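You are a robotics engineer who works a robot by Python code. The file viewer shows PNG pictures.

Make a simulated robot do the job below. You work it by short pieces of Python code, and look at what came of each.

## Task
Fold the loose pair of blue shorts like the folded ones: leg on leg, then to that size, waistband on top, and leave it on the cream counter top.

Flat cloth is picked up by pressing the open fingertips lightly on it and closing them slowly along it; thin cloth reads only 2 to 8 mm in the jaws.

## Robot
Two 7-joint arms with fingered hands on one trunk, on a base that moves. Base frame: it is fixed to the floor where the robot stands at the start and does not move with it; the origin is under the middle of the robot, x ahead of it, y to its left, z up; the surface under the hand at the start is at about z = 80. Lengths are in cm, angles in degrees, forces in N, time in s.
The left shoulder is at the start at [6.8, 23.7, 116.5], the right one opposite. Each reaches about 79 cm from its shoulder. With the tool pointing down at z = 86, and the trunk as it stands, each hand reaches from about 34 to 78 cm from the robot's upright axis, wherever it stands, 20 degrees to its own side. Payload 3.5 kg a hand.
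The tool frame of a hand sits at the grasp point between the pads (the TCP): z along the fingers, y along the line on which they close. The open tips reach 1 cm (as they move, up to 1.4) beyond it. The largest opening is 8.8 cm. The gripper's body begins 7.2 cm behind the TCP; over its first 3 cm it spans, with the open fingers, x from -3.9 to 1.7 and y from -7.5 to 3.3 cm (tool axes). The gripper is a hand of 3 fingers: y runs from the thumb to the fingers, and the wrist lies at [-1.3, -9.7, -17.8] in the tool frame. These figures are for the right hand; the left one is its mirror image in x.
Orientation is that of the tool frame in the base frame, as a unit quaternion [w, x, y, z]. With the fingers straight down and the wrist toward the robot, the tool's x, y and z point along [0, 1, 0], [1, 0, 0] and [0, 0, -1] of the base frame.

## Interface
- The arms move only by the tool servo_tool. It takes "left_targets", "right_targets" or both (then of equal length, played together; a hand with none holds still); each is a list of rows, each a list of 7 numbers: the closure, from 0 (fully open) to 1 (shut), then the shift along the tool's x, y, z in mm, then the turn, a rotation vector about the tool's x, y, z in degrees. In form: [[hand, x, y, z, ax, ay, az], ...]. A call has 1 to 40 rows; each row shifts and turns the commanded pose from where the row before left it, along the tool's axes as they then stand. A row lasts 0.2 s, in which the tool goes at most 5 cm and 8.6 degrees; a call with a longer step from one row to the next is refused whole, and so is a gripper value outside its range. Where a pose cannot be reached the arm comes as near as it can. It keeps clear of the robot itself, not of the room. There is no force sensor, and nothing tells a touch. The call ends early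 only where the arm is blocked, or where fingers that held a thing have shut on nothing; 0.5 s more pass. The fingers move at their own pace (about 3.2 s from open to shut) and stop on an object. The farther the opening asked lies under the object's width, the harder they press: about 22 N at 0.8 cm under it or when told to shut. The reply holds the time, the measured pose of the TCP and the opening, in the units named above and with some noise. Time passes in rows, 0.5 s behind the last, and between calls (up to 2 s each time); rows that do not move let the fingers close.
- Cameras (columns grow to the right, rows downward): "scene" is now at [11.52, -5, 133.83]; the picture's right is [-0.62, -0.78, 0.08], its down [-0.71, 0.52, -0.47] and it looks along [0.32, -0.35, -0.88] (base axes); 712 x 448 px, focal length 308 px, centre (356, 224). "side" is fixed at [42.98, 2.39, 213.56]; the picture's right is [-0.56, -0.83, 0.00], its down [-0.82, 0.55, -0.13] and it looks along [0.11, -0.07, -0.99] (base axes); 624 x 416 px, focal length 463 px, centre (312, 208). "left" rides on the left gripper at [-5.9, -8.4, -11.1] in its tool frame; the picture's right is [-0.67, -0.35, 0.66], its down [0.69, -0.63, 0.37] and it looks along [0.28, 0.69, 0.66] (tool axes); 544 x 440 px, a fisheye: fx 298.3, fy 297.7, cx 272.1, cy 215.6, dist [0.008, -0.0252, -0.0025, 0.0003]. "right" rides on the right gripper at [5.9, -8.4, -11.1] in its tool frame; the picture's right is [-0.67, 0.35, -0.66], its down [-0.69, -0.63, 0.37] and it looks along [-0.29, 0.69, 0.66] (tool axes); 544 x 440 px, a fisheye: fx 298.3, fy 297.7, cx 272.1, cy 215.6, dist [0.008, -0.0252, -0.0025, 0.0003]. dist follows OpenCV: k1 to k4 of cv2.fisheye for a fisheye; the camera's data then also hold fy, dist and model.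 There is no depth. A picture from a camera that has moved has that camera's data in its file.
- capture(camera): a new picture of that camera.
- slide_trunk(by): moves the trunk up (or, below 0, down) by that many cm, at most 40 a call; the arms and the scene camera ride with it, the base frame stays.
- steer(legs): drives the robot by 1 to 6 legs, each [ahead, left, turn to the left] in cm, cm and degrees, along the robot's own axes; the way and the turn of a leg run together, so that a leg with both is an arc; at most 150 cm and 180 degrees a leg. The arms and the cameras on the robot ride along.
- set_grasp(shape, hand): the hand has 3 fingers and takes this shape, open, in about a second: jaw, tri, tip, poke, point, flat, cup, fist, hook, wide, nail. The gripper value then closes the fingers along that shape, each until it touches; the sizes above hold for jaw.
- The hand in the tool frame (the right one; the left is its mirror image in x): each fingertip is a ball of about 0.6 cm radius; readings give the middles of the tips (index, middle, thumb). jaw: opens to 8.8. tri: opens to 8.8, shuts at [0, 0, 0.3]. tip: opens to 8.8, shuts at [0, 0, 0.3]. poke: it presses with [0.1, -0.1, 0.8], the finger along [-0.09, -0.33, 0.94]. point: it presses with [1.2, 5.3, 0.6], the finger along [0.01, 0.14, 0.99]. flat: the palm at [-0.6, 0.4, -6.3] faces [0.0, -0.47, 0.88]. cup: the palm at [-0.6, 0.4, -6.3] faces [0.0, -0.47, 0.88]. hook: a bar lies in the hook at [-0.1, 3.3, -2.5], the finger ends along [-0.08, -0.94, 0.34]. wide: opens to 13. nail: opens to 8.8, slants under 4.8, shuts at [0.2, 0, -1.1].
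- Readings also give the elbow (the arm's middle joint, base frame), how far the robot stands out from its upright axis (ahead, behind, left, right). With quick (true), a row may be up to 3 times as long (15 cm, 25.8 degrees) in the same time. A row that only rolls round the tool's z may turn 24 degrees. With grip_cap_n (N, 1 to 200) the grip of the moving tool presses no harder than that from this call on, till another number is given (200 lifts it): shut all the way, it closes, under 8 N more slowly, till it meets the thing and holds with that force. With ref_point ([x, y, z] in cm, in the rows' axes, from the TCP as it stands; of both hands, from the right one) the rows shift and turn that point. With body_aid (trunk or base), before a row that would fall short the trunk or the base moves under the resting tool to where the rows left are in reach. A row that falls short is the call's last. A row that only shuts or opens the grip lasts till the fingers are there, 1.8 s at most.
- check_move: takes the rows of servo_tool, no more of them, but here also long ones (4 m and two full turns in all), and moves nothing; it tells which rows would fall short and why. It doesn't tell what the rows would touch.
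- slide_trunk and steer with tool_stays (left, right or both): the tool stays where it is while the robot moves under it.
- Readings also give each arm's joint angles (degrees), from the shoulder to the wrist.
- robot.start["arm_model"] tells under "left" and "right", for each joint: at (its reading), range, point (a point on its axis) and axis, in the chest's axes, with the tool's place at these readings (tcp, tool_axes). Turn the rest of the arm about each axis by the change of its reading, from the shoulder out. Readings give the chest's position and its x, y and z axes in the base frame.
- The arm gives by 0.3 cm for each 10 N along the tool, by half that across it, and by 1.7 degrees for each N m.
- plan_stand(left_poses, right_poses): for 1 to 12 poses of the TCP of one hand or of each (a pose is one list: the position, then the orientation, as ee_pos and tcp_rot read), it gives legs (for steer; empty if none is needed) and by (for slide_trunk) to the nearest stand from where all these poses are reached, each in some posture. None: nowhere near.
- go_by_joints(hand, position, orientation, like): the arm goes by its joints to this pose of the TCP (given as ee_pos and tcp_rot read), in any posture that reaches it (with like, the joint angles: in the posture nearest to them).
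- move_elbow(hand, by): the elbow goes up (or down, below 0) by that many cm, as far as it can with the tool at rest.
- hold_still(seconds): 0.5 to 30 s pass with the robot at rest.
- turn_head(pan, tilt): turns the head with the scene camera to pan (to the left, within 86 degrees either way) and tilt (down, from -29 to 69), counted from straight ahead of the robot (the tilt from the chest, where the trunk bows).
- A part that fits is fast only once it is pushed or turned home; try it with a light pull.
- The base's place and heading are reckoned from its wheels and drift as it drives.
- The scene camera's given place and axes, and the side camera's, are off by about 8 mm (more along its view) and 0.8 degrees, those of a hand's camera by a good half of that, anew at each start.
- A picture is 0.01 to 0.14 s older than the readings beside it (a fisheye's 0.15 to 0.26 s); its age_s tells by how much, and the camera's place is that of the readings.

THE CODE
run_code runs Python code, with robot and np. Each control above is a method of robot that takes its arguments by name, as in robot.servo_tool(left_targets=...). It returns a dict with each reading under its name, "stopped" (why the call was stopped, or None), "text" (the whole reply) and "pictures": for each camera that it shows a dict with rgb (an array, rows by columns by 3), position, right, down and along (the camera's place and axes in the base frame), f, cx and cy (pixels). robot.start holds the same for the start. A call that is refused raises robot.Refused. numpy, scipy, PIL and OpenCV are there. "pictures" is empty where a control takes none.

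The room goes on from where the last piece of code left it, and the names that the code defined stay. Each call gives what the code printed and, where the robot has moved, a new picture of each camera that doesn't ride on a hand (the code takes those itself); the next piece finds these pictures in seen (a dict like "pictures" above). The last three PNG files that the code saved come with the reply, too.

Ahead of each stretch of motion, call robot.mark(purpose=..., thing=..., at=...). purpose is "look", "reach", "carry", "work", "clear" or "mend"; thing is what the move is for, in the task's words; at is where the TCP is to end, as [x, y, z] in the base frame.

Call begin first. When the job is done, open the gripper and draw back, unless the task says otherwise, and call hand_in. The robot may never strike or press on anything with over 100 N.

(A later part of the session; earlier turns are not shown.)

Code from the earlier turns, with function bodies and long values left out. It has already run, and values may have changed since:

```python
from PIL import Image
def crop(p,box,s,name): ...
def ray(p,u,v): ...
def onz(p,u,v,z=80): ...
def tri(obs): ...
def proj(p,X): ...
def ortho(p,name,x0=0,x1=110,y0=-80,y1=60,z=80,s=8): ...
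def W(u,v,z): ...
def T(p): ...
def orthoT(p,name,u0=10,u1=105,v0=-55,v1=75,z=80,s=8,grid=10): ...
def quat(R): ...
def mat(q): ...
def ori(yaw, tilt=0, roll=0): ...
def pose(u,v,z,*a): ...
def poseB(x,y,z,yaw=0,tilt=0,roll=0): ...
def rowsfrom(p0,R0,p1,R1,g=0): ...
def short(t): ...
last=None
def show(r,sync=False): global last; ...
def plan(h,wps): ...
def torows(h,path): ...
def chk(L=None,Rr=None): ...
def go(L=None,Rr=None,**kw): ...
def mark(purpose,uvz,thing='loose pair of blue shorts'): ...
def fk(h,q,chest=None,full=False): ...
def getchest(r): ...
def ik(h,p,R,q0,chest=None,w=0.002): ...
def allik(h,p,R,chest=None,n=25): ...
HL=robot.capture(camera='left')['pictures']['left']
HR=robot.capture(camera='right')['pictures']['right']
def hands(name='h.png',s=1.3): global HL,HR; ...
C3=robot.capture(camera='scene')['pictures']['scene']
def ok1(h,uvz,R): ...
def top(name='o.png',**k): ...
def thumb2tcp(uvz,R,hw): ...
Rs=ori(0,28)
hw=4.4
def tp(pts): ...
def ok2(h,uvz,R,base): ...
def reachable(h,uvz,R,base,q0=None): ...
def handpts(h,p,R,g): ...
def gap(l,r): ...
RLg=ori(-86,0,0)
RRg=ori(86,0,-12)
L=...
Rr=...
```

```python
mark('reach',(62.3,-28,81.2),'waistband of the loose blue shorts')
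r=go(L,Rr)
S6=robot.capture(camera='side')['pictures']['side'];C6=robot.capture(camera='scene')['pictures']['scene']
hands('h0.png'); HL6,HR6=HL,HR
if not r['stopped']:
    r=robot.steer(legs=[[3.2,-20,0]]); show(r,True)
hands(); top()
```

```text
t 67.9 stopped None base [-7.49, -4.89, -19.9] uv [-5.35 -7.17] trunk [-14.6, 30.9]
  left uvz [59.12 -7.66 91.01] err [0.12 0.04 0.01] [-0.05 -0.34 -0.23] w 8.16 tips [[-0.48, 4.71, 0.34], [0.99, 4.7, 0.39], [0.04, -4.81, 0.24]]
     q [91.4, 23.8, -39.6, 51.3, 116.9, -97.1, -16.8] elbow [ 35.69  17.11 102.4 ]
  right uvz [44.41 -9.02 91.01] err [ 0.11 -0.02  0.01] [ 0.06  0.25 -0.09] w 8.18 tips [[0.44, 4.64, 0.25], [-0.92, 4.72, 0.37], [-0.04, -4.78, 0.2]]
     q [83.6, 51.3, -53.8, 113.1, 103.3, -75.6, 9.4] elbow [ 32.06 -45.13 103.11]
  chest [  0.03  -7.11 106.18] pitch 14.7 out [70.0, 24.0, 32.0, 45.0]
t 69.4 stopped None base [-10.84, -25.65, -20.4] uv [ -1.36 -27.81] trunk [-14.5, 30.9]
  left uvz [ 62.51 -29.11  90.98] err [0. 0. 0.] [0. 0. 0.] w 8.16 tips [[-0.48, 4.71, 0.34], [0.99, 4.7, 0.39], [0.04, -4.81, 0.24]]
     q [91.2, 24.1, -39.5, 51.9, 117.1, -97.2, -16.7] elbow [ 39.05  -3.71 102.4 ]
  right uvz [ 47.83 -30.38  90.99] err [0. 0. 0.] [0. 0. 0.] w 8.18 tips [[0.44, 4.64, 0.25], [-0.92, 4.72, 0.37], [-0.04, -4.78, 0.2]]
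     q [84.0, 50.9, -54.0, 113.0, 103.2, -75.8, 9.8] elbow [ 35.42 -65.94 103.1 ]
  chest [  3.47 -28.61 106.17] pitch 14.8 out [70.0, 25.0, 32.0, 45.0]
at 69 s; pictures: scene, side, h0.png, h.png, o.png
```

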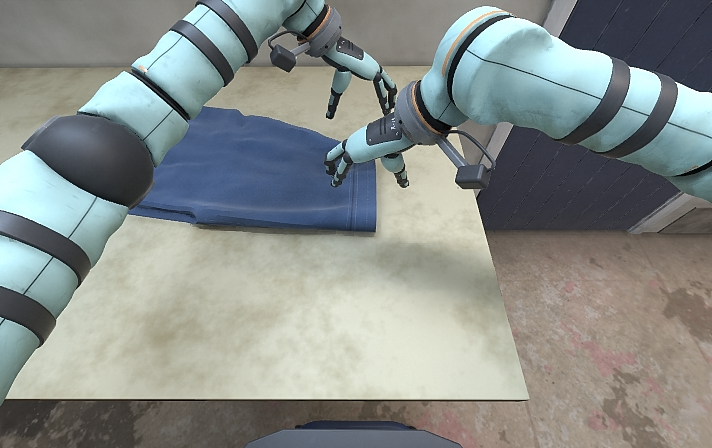

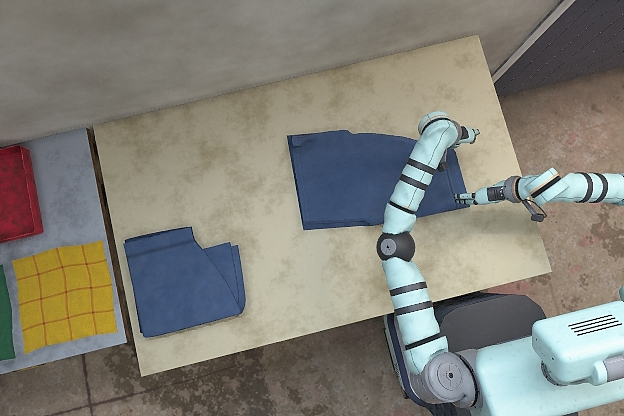

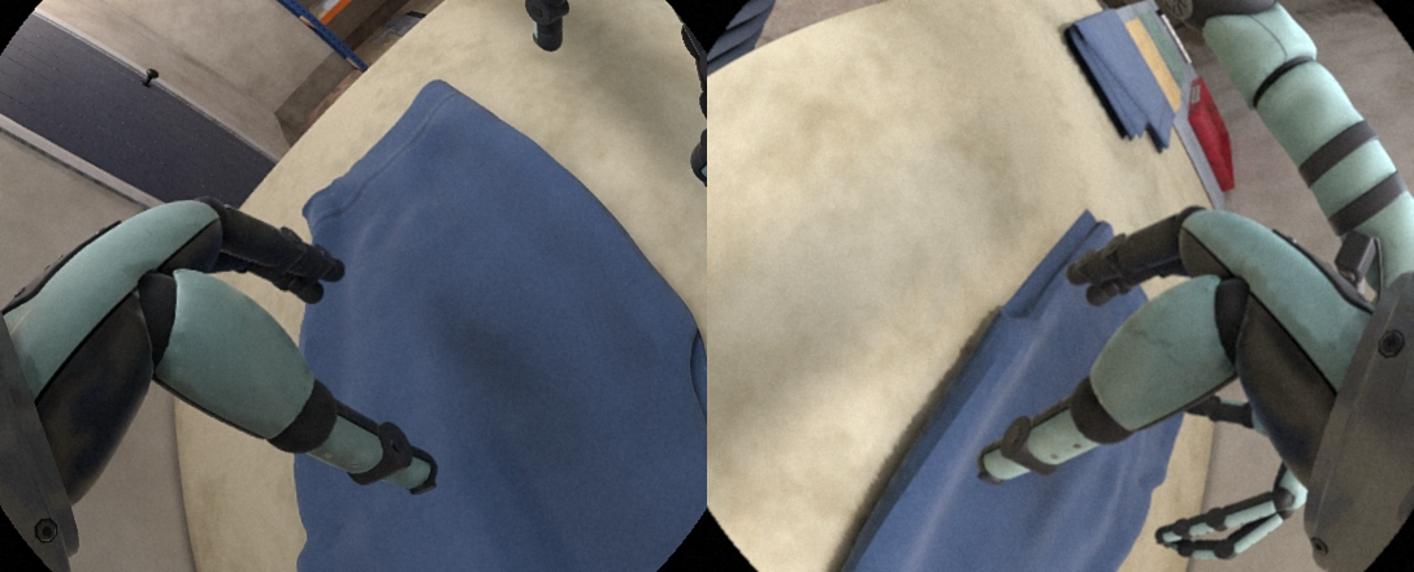

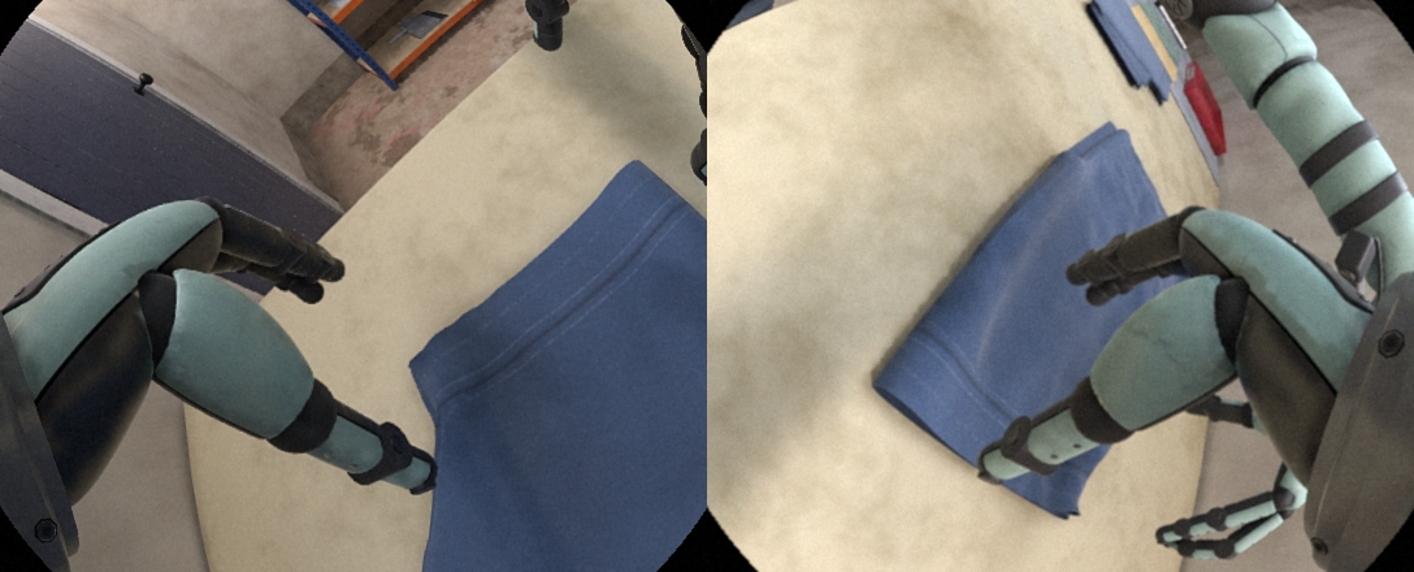

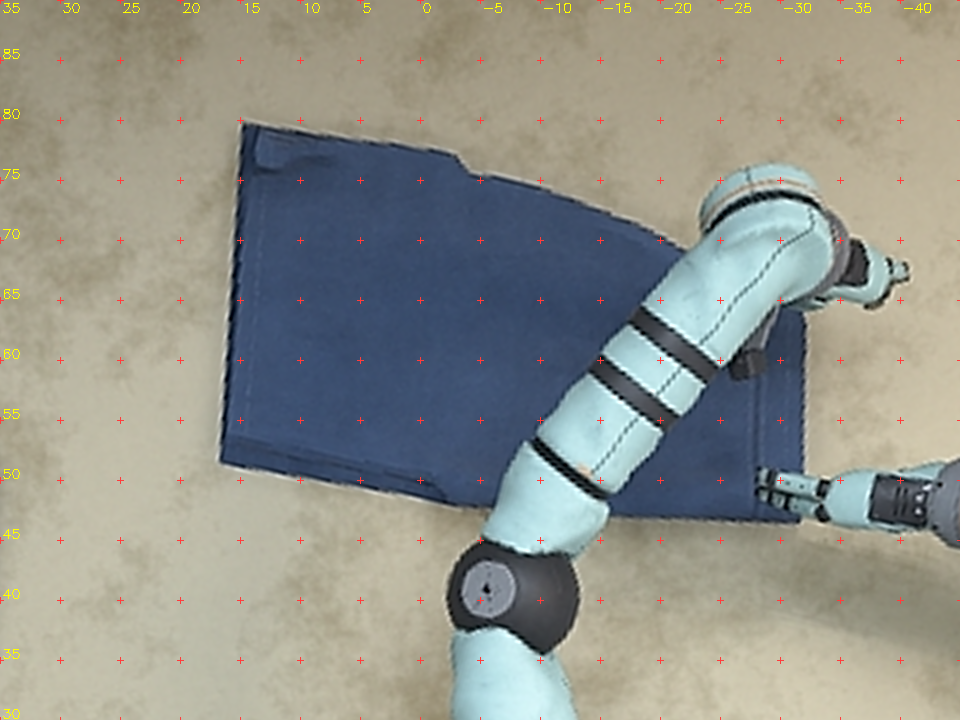

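```python
S7=robot.capture(camera='side')['pictures']['side'];C7=robot.capture(camera='scene')['pictures']['scene']
a=np.array(Image.fromarray(S7['rgb']).crop((275,115,355,175)).resize((720,540),Image.BICUBIC))
b=np.array(Image.fromarray(C6['rgb']).crop((235,80,315,140)).resize((720,540),Image.BICUBIC))
Image.fromarray(np.clip(np.hstack([a,b])*1.4,0,255).astype(np.uint8)).save('a.png')
im=Image.fromarray(HR['rgb']).crop((110,240,330,420)).resize((1100,900),Image.BICUBIC)
Image.fromarray(np.clip(np.array(im)*1.3,0,255).astype(np.uint8)).save('b.png')
ims=[orthoT(p,None,u0=40,u1=72,v0=-40,v1=-20,z=81.5,s=18,grid=2) for p in (S6,C7,HL,HR)]
Image.fromarray(np.hstack(ims)).save('o.png')
print(T(HL['position']),T(HR['position']),T(C7['position']))
```

```text
[ 56.16 -21.18 102.14] [ 39.25 -38.26 100.64] [ 19.63 -28.74 123.79]
at 69 s; pictures: a.png, b.png, o.png
```

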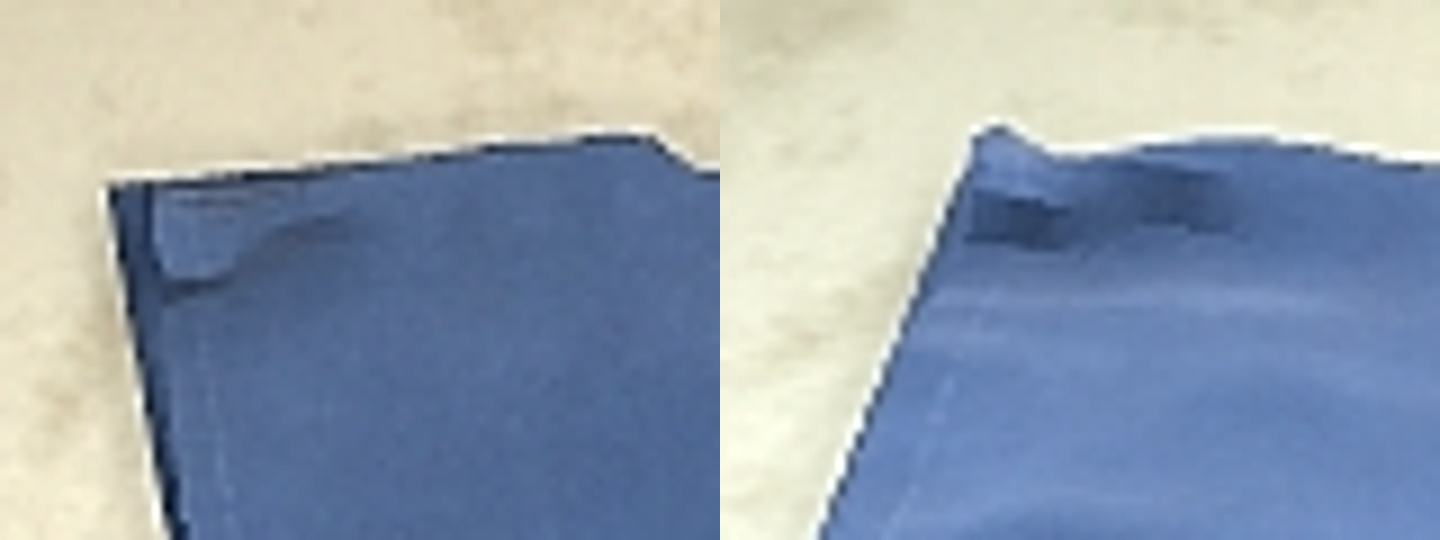

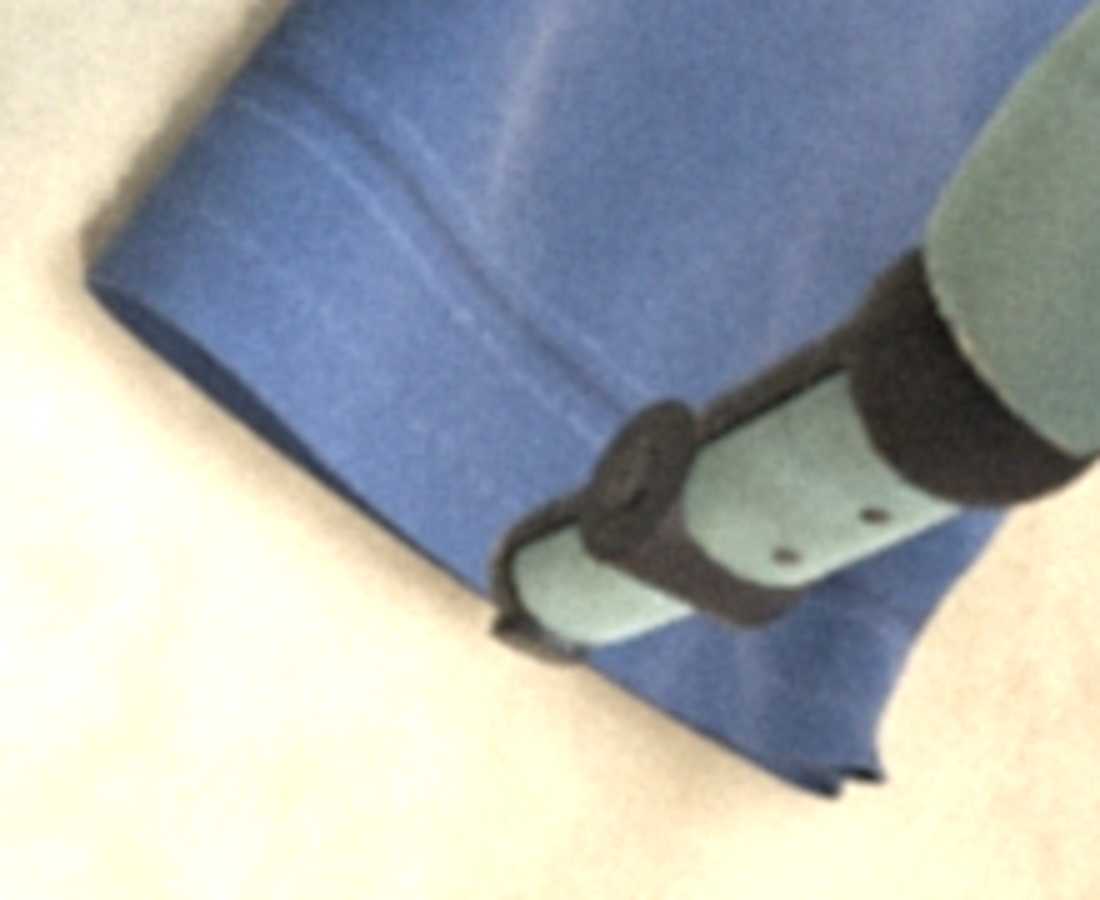

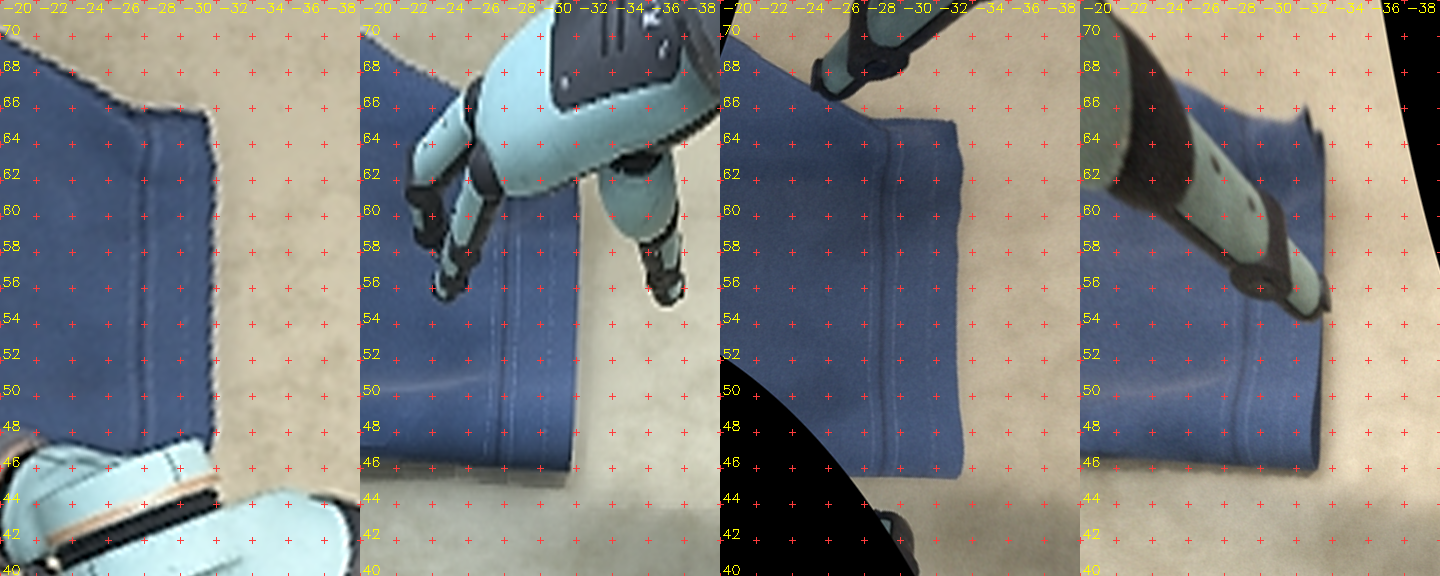

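```python
uL,uR,v0=62.4,47.8,-29.9
def RLt(t): return ori(-86,-t,0)
def RRt(t): return ori(86,t,-4)
L=plan('left',[((uL,v0,86),RLt(2),0.05,3),((uL,v0,82.4),RLt(4),0.05,3),((uL,v0,81.08),RLt(4),0.05,3),((uL,v0,81.08),RLt(4),0.05,1),((uL-0.1,v0+1.4,81.05),RLt(5.3),0.38,9)])
Rr=plan('right',[((uR,v0,86),RRt(2),0.05,3),((uR,v0,82.4),RRt(4),0.05,3),((uR,v0,81.03),RRt(4),0.05,3),((uR,v0,81.03),RRt(4),0.05,1),((uR+0.1,v0+1.4,81.02),RRt(5.3),0.38,9)])
print(min(gap(l,r) for l,r in zip(L,Rr)))
chk(L,Rr)
mark('work',(uL,v0+3.9,81.05),'waistband of the loose blue shorts')
r=go(L,Rr)
hands()
def zoomhands(s=4):
    a=Image.fromarray(HL['rgb']).crop((190,130,410,390)).resize((220*3,260*3),Image.BICUBIC);b=Image.fromarray(HR['rgb']).crop((140,130,360,390)).resize((220*3,260*3),Image.BICUBIC)
    Image.fromarray(np.clip(np.hstack([a,b])*1.3,0,255).astype(np.uint8)).save('z.png')
zoomhands()
crop(robot.capture(camera='scene')['pictures']['scene'],(290,100,450,250),6,'c.png')
```

```text
5.968198832079964
left_targets 19 max step mm 16.8 deg 0.7
right_targets 19 max step mm 16.7 deg 2.7
every row is in reach
left fingertips at the last pose, as now bent (base frame): [[46.9, -52.2, 80.3], [48.4, -52.6, 80.2], [50.0, -43.2, 81.3]]
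right fingertips at the last pose, as now bent (base frame): [[36.7, -38.4, 81.2], [38.0, -39.0, 81.2], [33.3, -47.3, 80.5]]
t 73.6 stopped None base [-10.83, -25.64, -20.4] uv [ -1.36 -27.8 ] trunk [-14.5, 30.9]
  left uvz [ 62.19 -28.13  81.22] err [-0.11  0.37  0.17] [-0.65  0.16  0.12] w 6.17 tips [[-0.53, 3.85, 0.26], [0.87, 3.46, 0.34], [0.02, -4.33, 0.21]]
     q [84.4, 19.9, -42.3, 48.2, 107.8, -90.7, -24.2] elbow [38.17 -4.77 98.1 ]
  right uvz [ 47.84 -28.12  81.24] err [-0.06  0.38  0.22] [ 0.59  0.08 -0.02] w 5.93 tips [[0.46, 3.67, 0.28], [-0.92, 3.44, 0.28], [0.0, -3.9, 0.24]]
     q [71.2, 44.1, -55.4, 104.2, 98.7, -66.2, -2.6] elbow [ 34.06 -64.84  95.8 ]
  chest [  3.22 -27.95 106.19] pitch 14.6 out [70.0, 25.0, 31.0, 44.0]
at 75 s; pictures: scene, side, h.png, z.png, c.png
```

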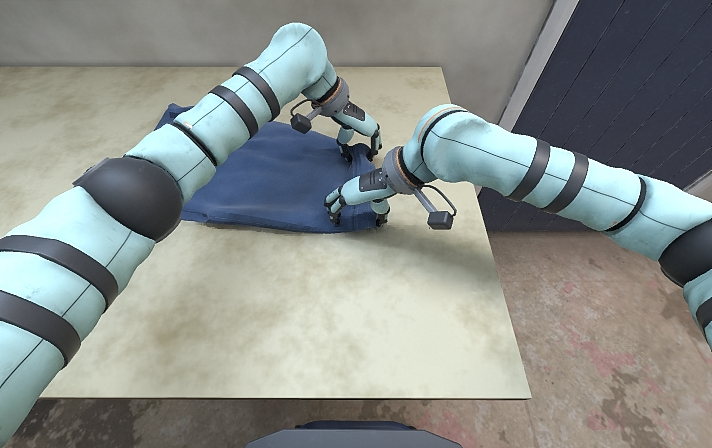

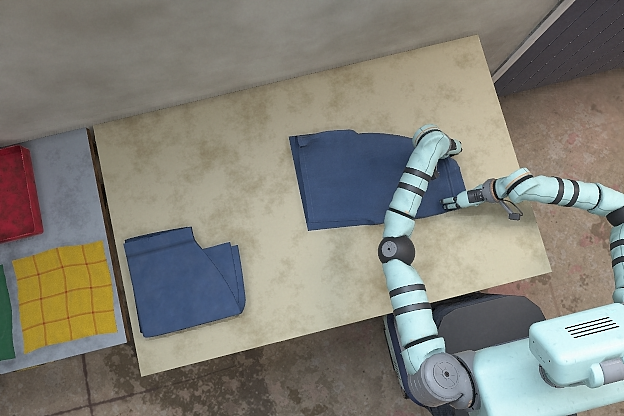

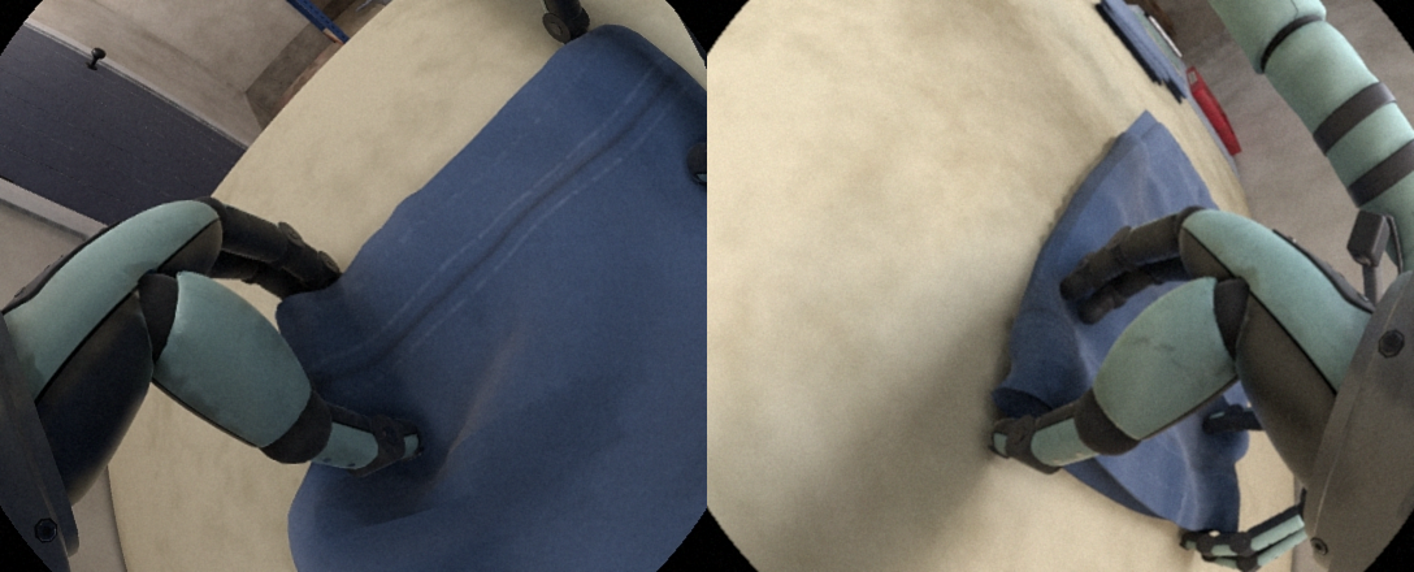

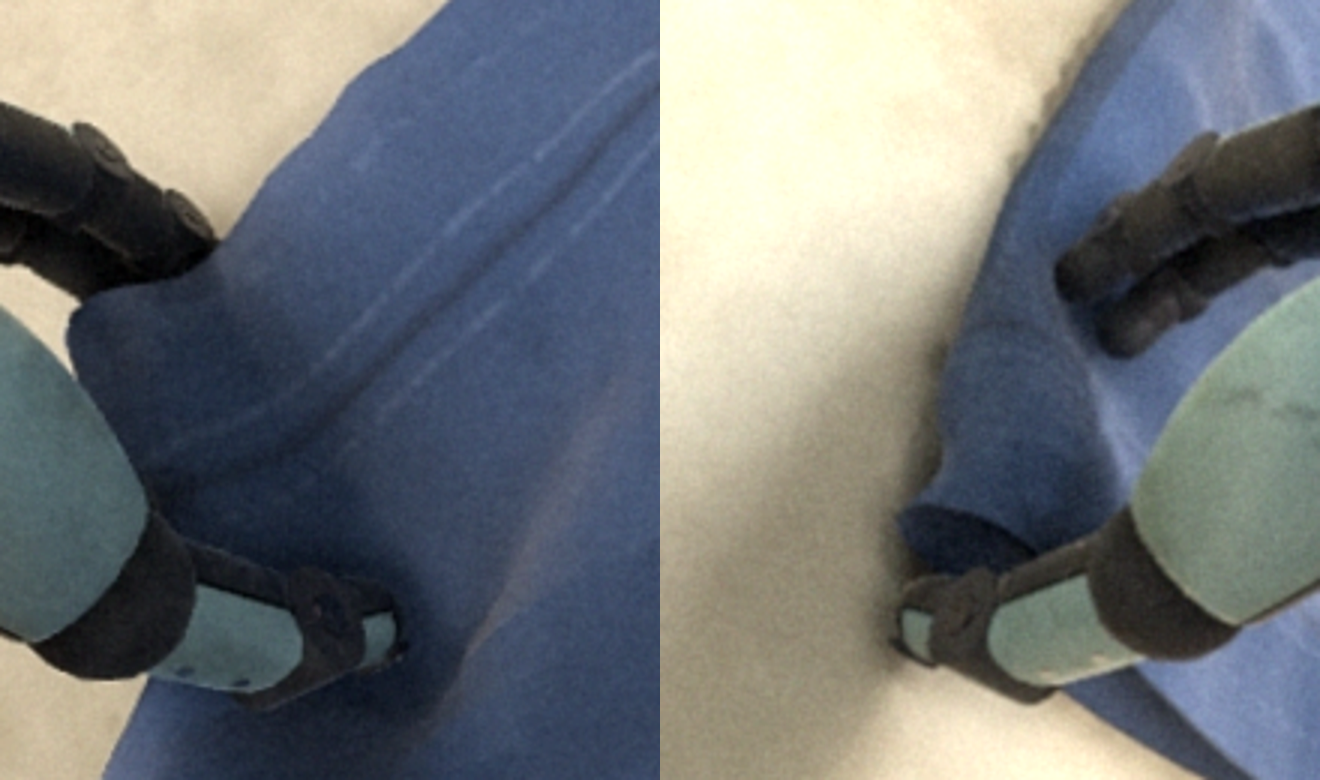

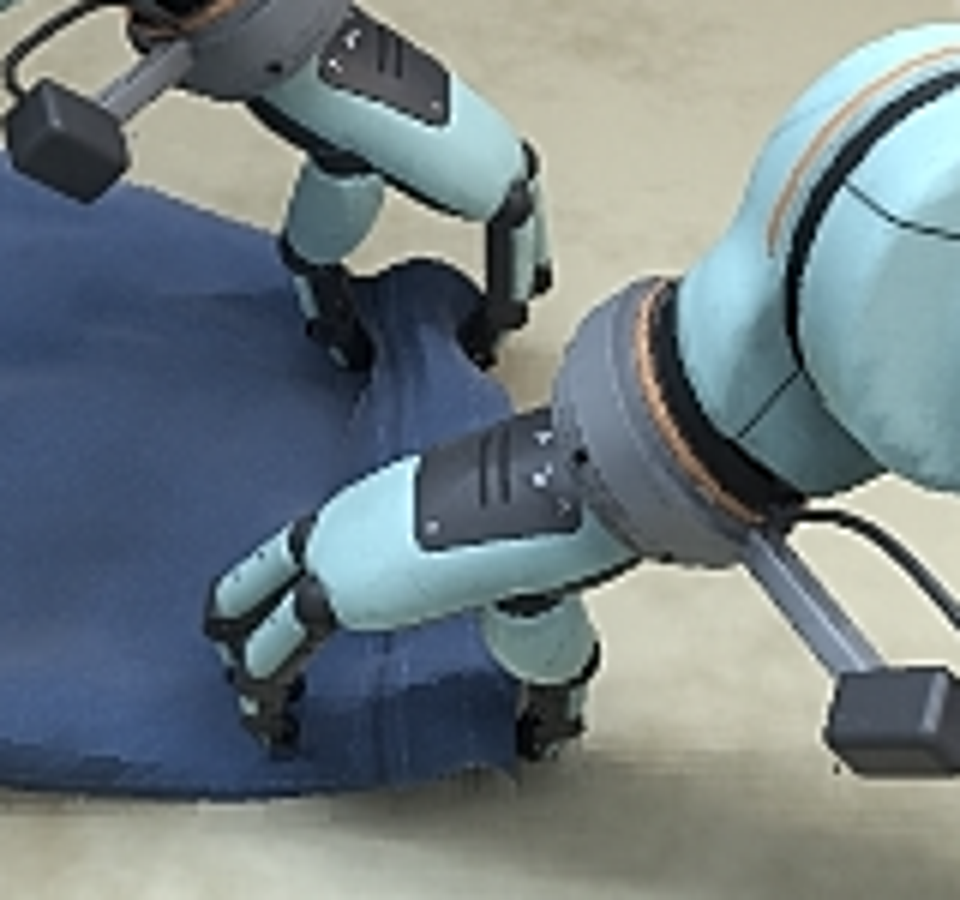

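```python
hands()
im=Image.fromarray(HR['rgb']).crop((260,280,460,440)).resize((1200,960),Image.BICUBIC)
Image.fromarray(np.clip(np.array(im)*1.6,0,255).astype(np.uint8)).save('b.png')
im=Image.fromarray(HL['rgb']).crop((380,0,544,150)).resize((984,900),Image.BICUBIC)
Image.fromarray(np.clip(np.array(im)*1.6,0,255).astype(np.uint8)).save('a.png')
top()
```

```text
at 75 s; pictures: b.png, a.png, o.png
```

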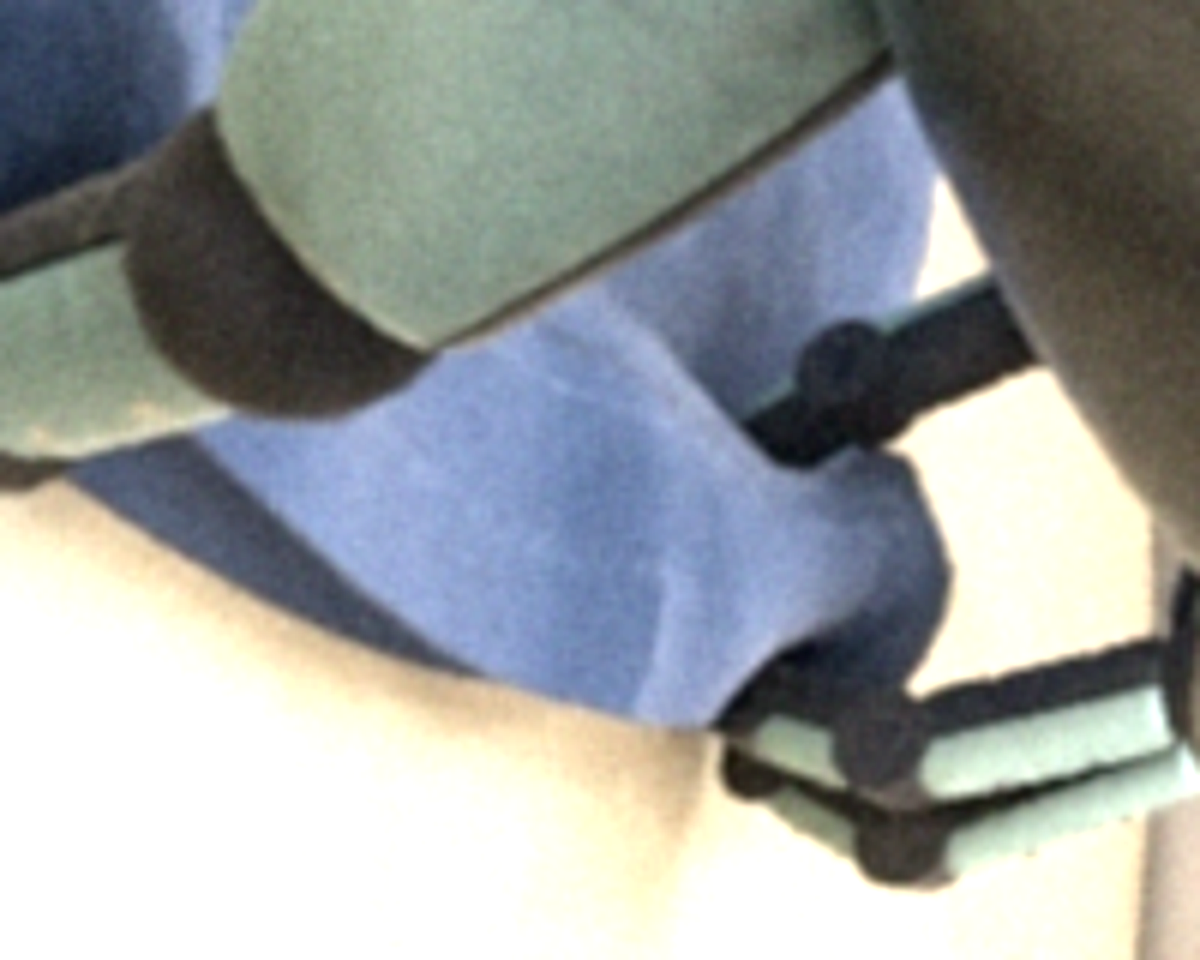

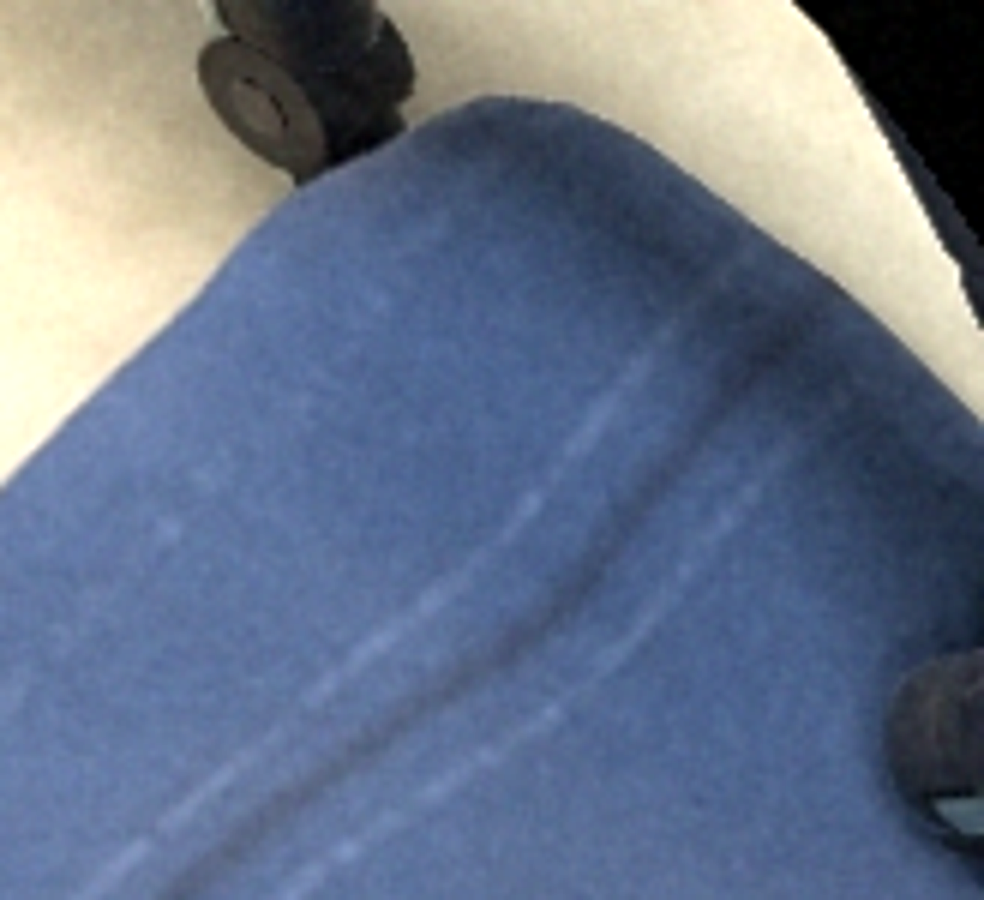

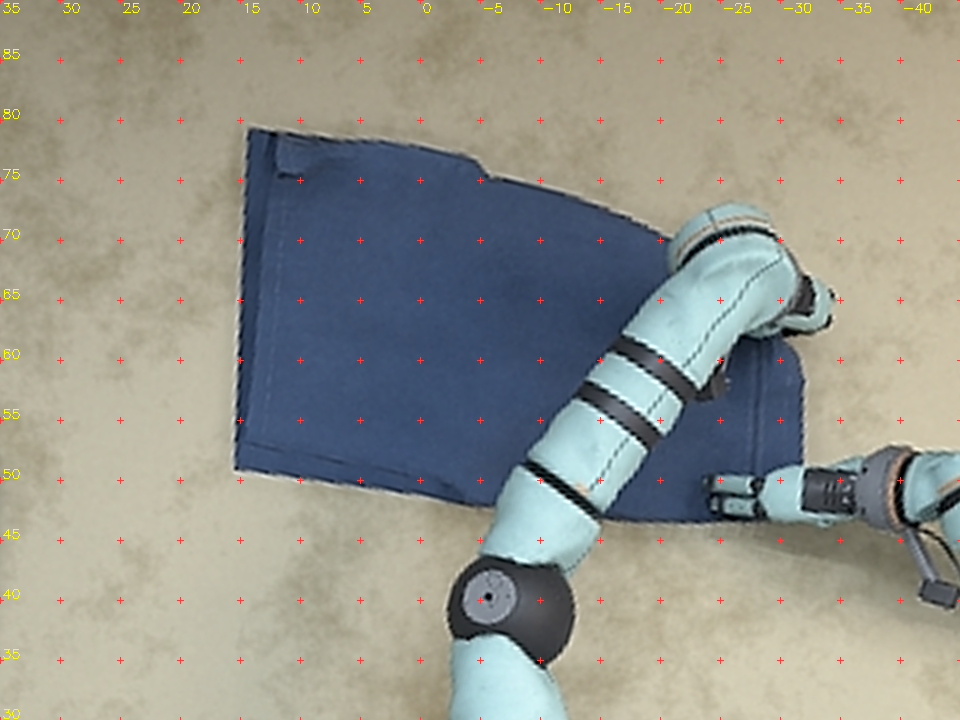

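```python
L=plan('left',[((uL-0.2,v0+2.8,81.02),RLt(7.5),0.7,8),((uL-0.3,v0+4.0,81.05),RLt(8),1.0,8),((uL-0.3,v0+4.0,81.05),RLt(8),1.0,3)])
Rr=plan('right',[((uR+0.2,v0+2.8,81.02),RRt(7.5),0.7,8),((uR+0.3,v0+4.0,81.05),RRt(8),1.0,8),((uR+0.3,v0+4.0,81.05),RRt(8),1.0,3)])
r=go(L,Rr)
hands(); zoomhands()
crop(robot.capture(camera='scene')['pictures']['scene'],(280,100,440,250),6,'c.png')
```

```text
t 78.8 stopped None base [-10.83, -25.65, -20.4] uv [ -1.36 -27.81] trunk [-14.5, 30.9]
  left uvz [ 62.06 -25.62  81.12] err [-0.04  0.28  0.07] [0.   0.04 0.16] w 0.96 tips [[-0.64, 0.99, 0.28], [0.93, 0.99, 0.34], [-0.3, -0.49, -0.08]]
     q [83.6, 22.8, -43.1, 51.2, 108.3, -94.1, -21.8] elbow [38.12 -3.19 98.  ]
  right uvz [ 48.08 -25.69  81.19] err [-0.02  0.21  0.14] [0.28 0.23 0.19] w 1.18 tips [[0.68, 1.25, 0.3], [-1.0, 1.1, 0.28], [0.04, -0.29, 0.03]]
     q [71.0, 40.6, -55.1, 102.2, 96.3, -63.7, -2.9] elbow [ 34.33 -63.26  94.9 ]
  chest [  3.3  -28.05 106.18] pitch 14.7 out [70.0, 25.0, 33.0, 42.0]
at 79 s; pictures: scene, side, h.png, z.png, c.png
```

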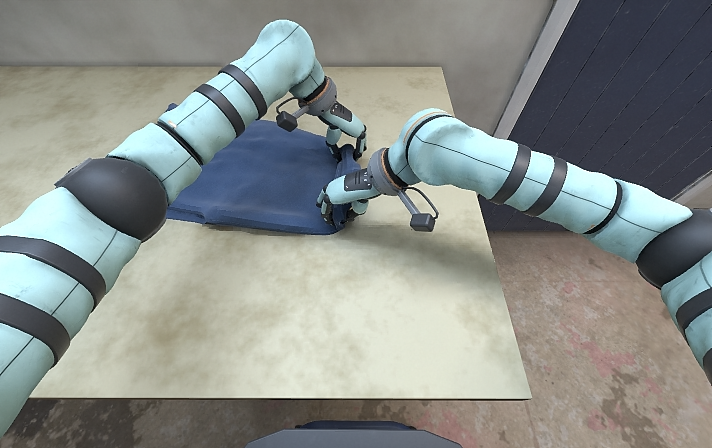

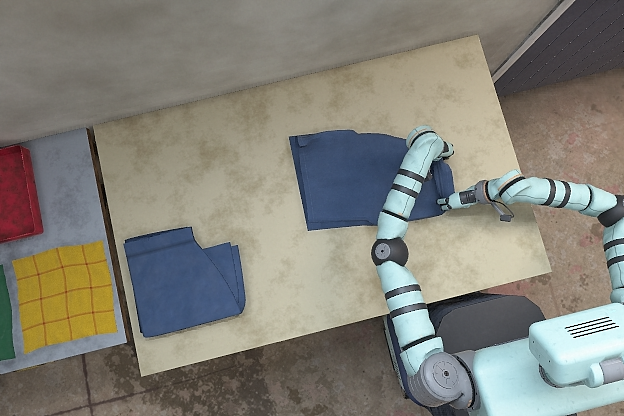

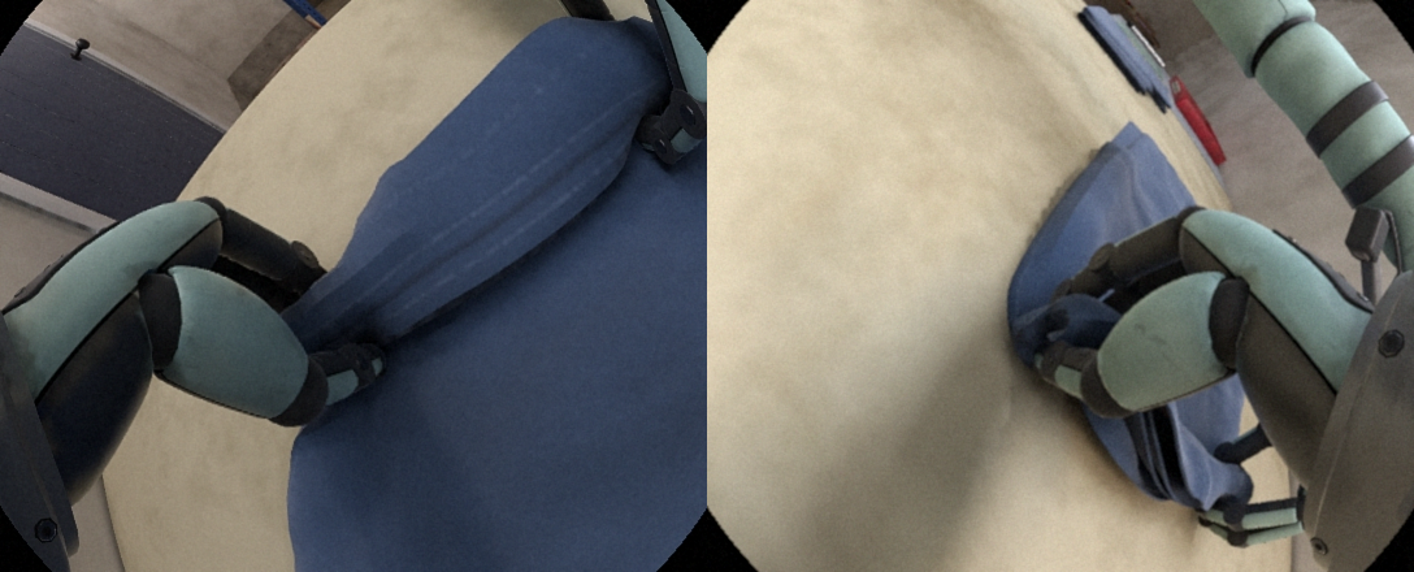

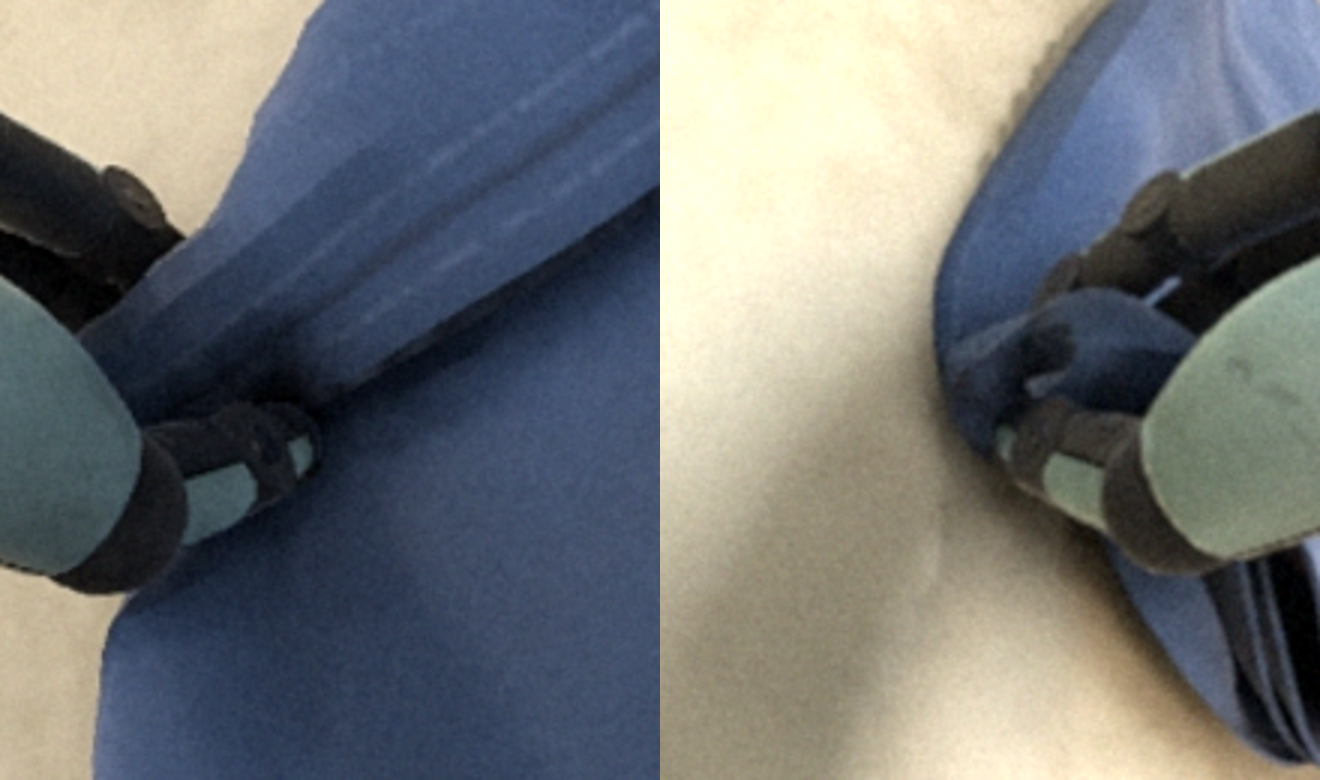

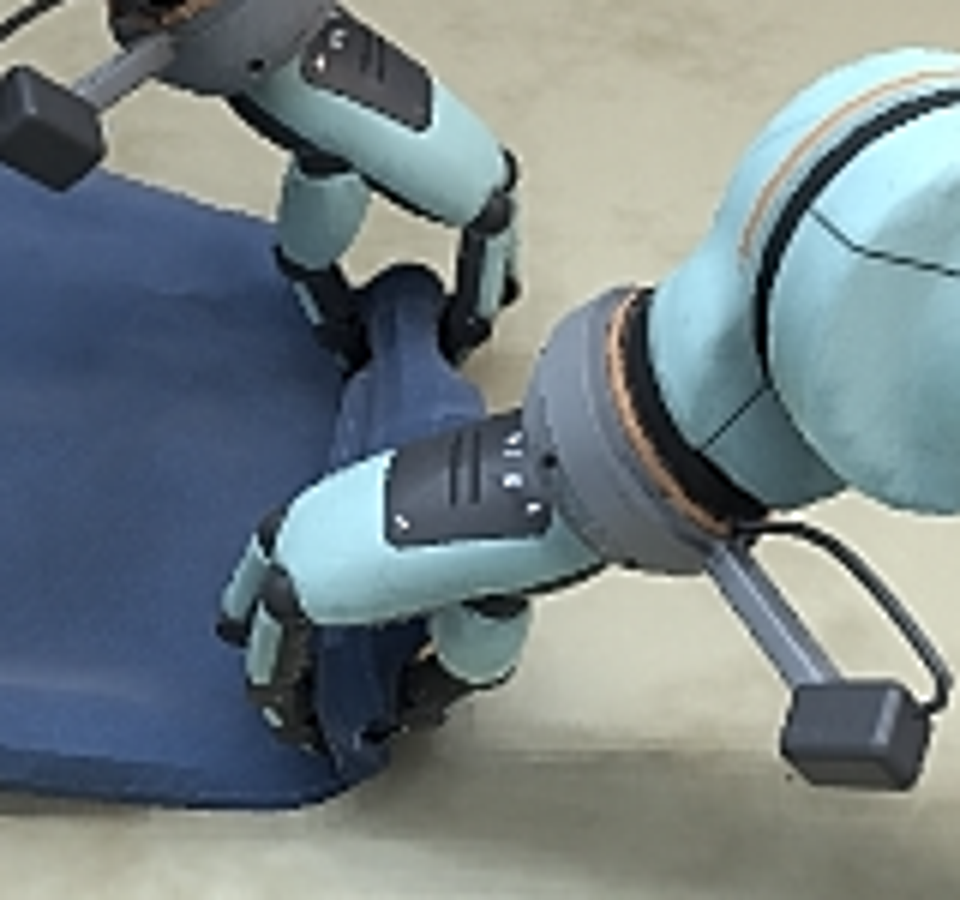

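```python
L=plan('left',[((62.2,-25.6,84.5),ori(-86,-6),1,3),((62.4,-23.8,89.5),ori(-87,-3),1,3),((62.6,-19.8,94.3),ori(-88,0),1,3)])
Rr=plan('right',[((48.2,-25.6,84.5),ori(86,6,-4),1,3),((48.3,-23.7,89.5),ori(86,3,-4),1,3),((48.5,-19.6,94.3),ori(87,0,-4),1,3)])
chk(L,Rr)
mark('work',(64.3,15,85),'waistband of the loose blue shorts')
r=go(L,Rr)
hands(); top()
```

```text
left_targets 9 max step mm 20.8 deg 1.1
right_targets 9 max step mm 21.1 deg 1.1
every row is in reach
left fingertips at the last pose, as now bent (base frame): [[50.8, -40.4, 94.0], [52.5, -41.0, 94.0], [51.7, -39.2, 94.3]]
right fingertips at the last pose, as now bent (base frame): [[38.7, -33.3, 93.9], [40.3, -34.0, 94.0], [38.6, -35.0, 94.3]]
t 81.7 stopped None base [-10.83, -25.64, -20.4] uv [ -1.36 -27.8 ] trunk [-14.5, 30.9]
  left uvz [ 62.49 -19.35  94.32] err [-0.11  0.45  0.02] [-0.02 -0.11 -0.04] w 0.84 tips [[-0.79, 0.91, 0.33], [0.91, 0.91, 0.23], [-0.44, -0.58, 0.07]]
     q [88.9, 35.0, -35.3, 57.2, 126.9, -108.5, -16.3] elbow [ 38.47   2.26 103.2 ]
  right uvz [ 48.42 -19.22  94.29] err [-0.08  0.38 -0.01] [ 0.44 -0.18  0.09] w 1.15 tips [[0.68, 1.25, 0.3], [-1.0, 1.1, 0.28], [0.04, -0.29, 0.03]]
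     q [96.7, 33.0, -58.0, 92.8, 111.2, -79.1, 12.7] elbow [ 39.07 -55.56 105.9 ]
  chest [  3.4  -27.91 106.17] pitch 14.7 out [70.0, 25.0, 38.0, 34.0]
at 82 s; pictures: scene, side, h.png, o.png
```

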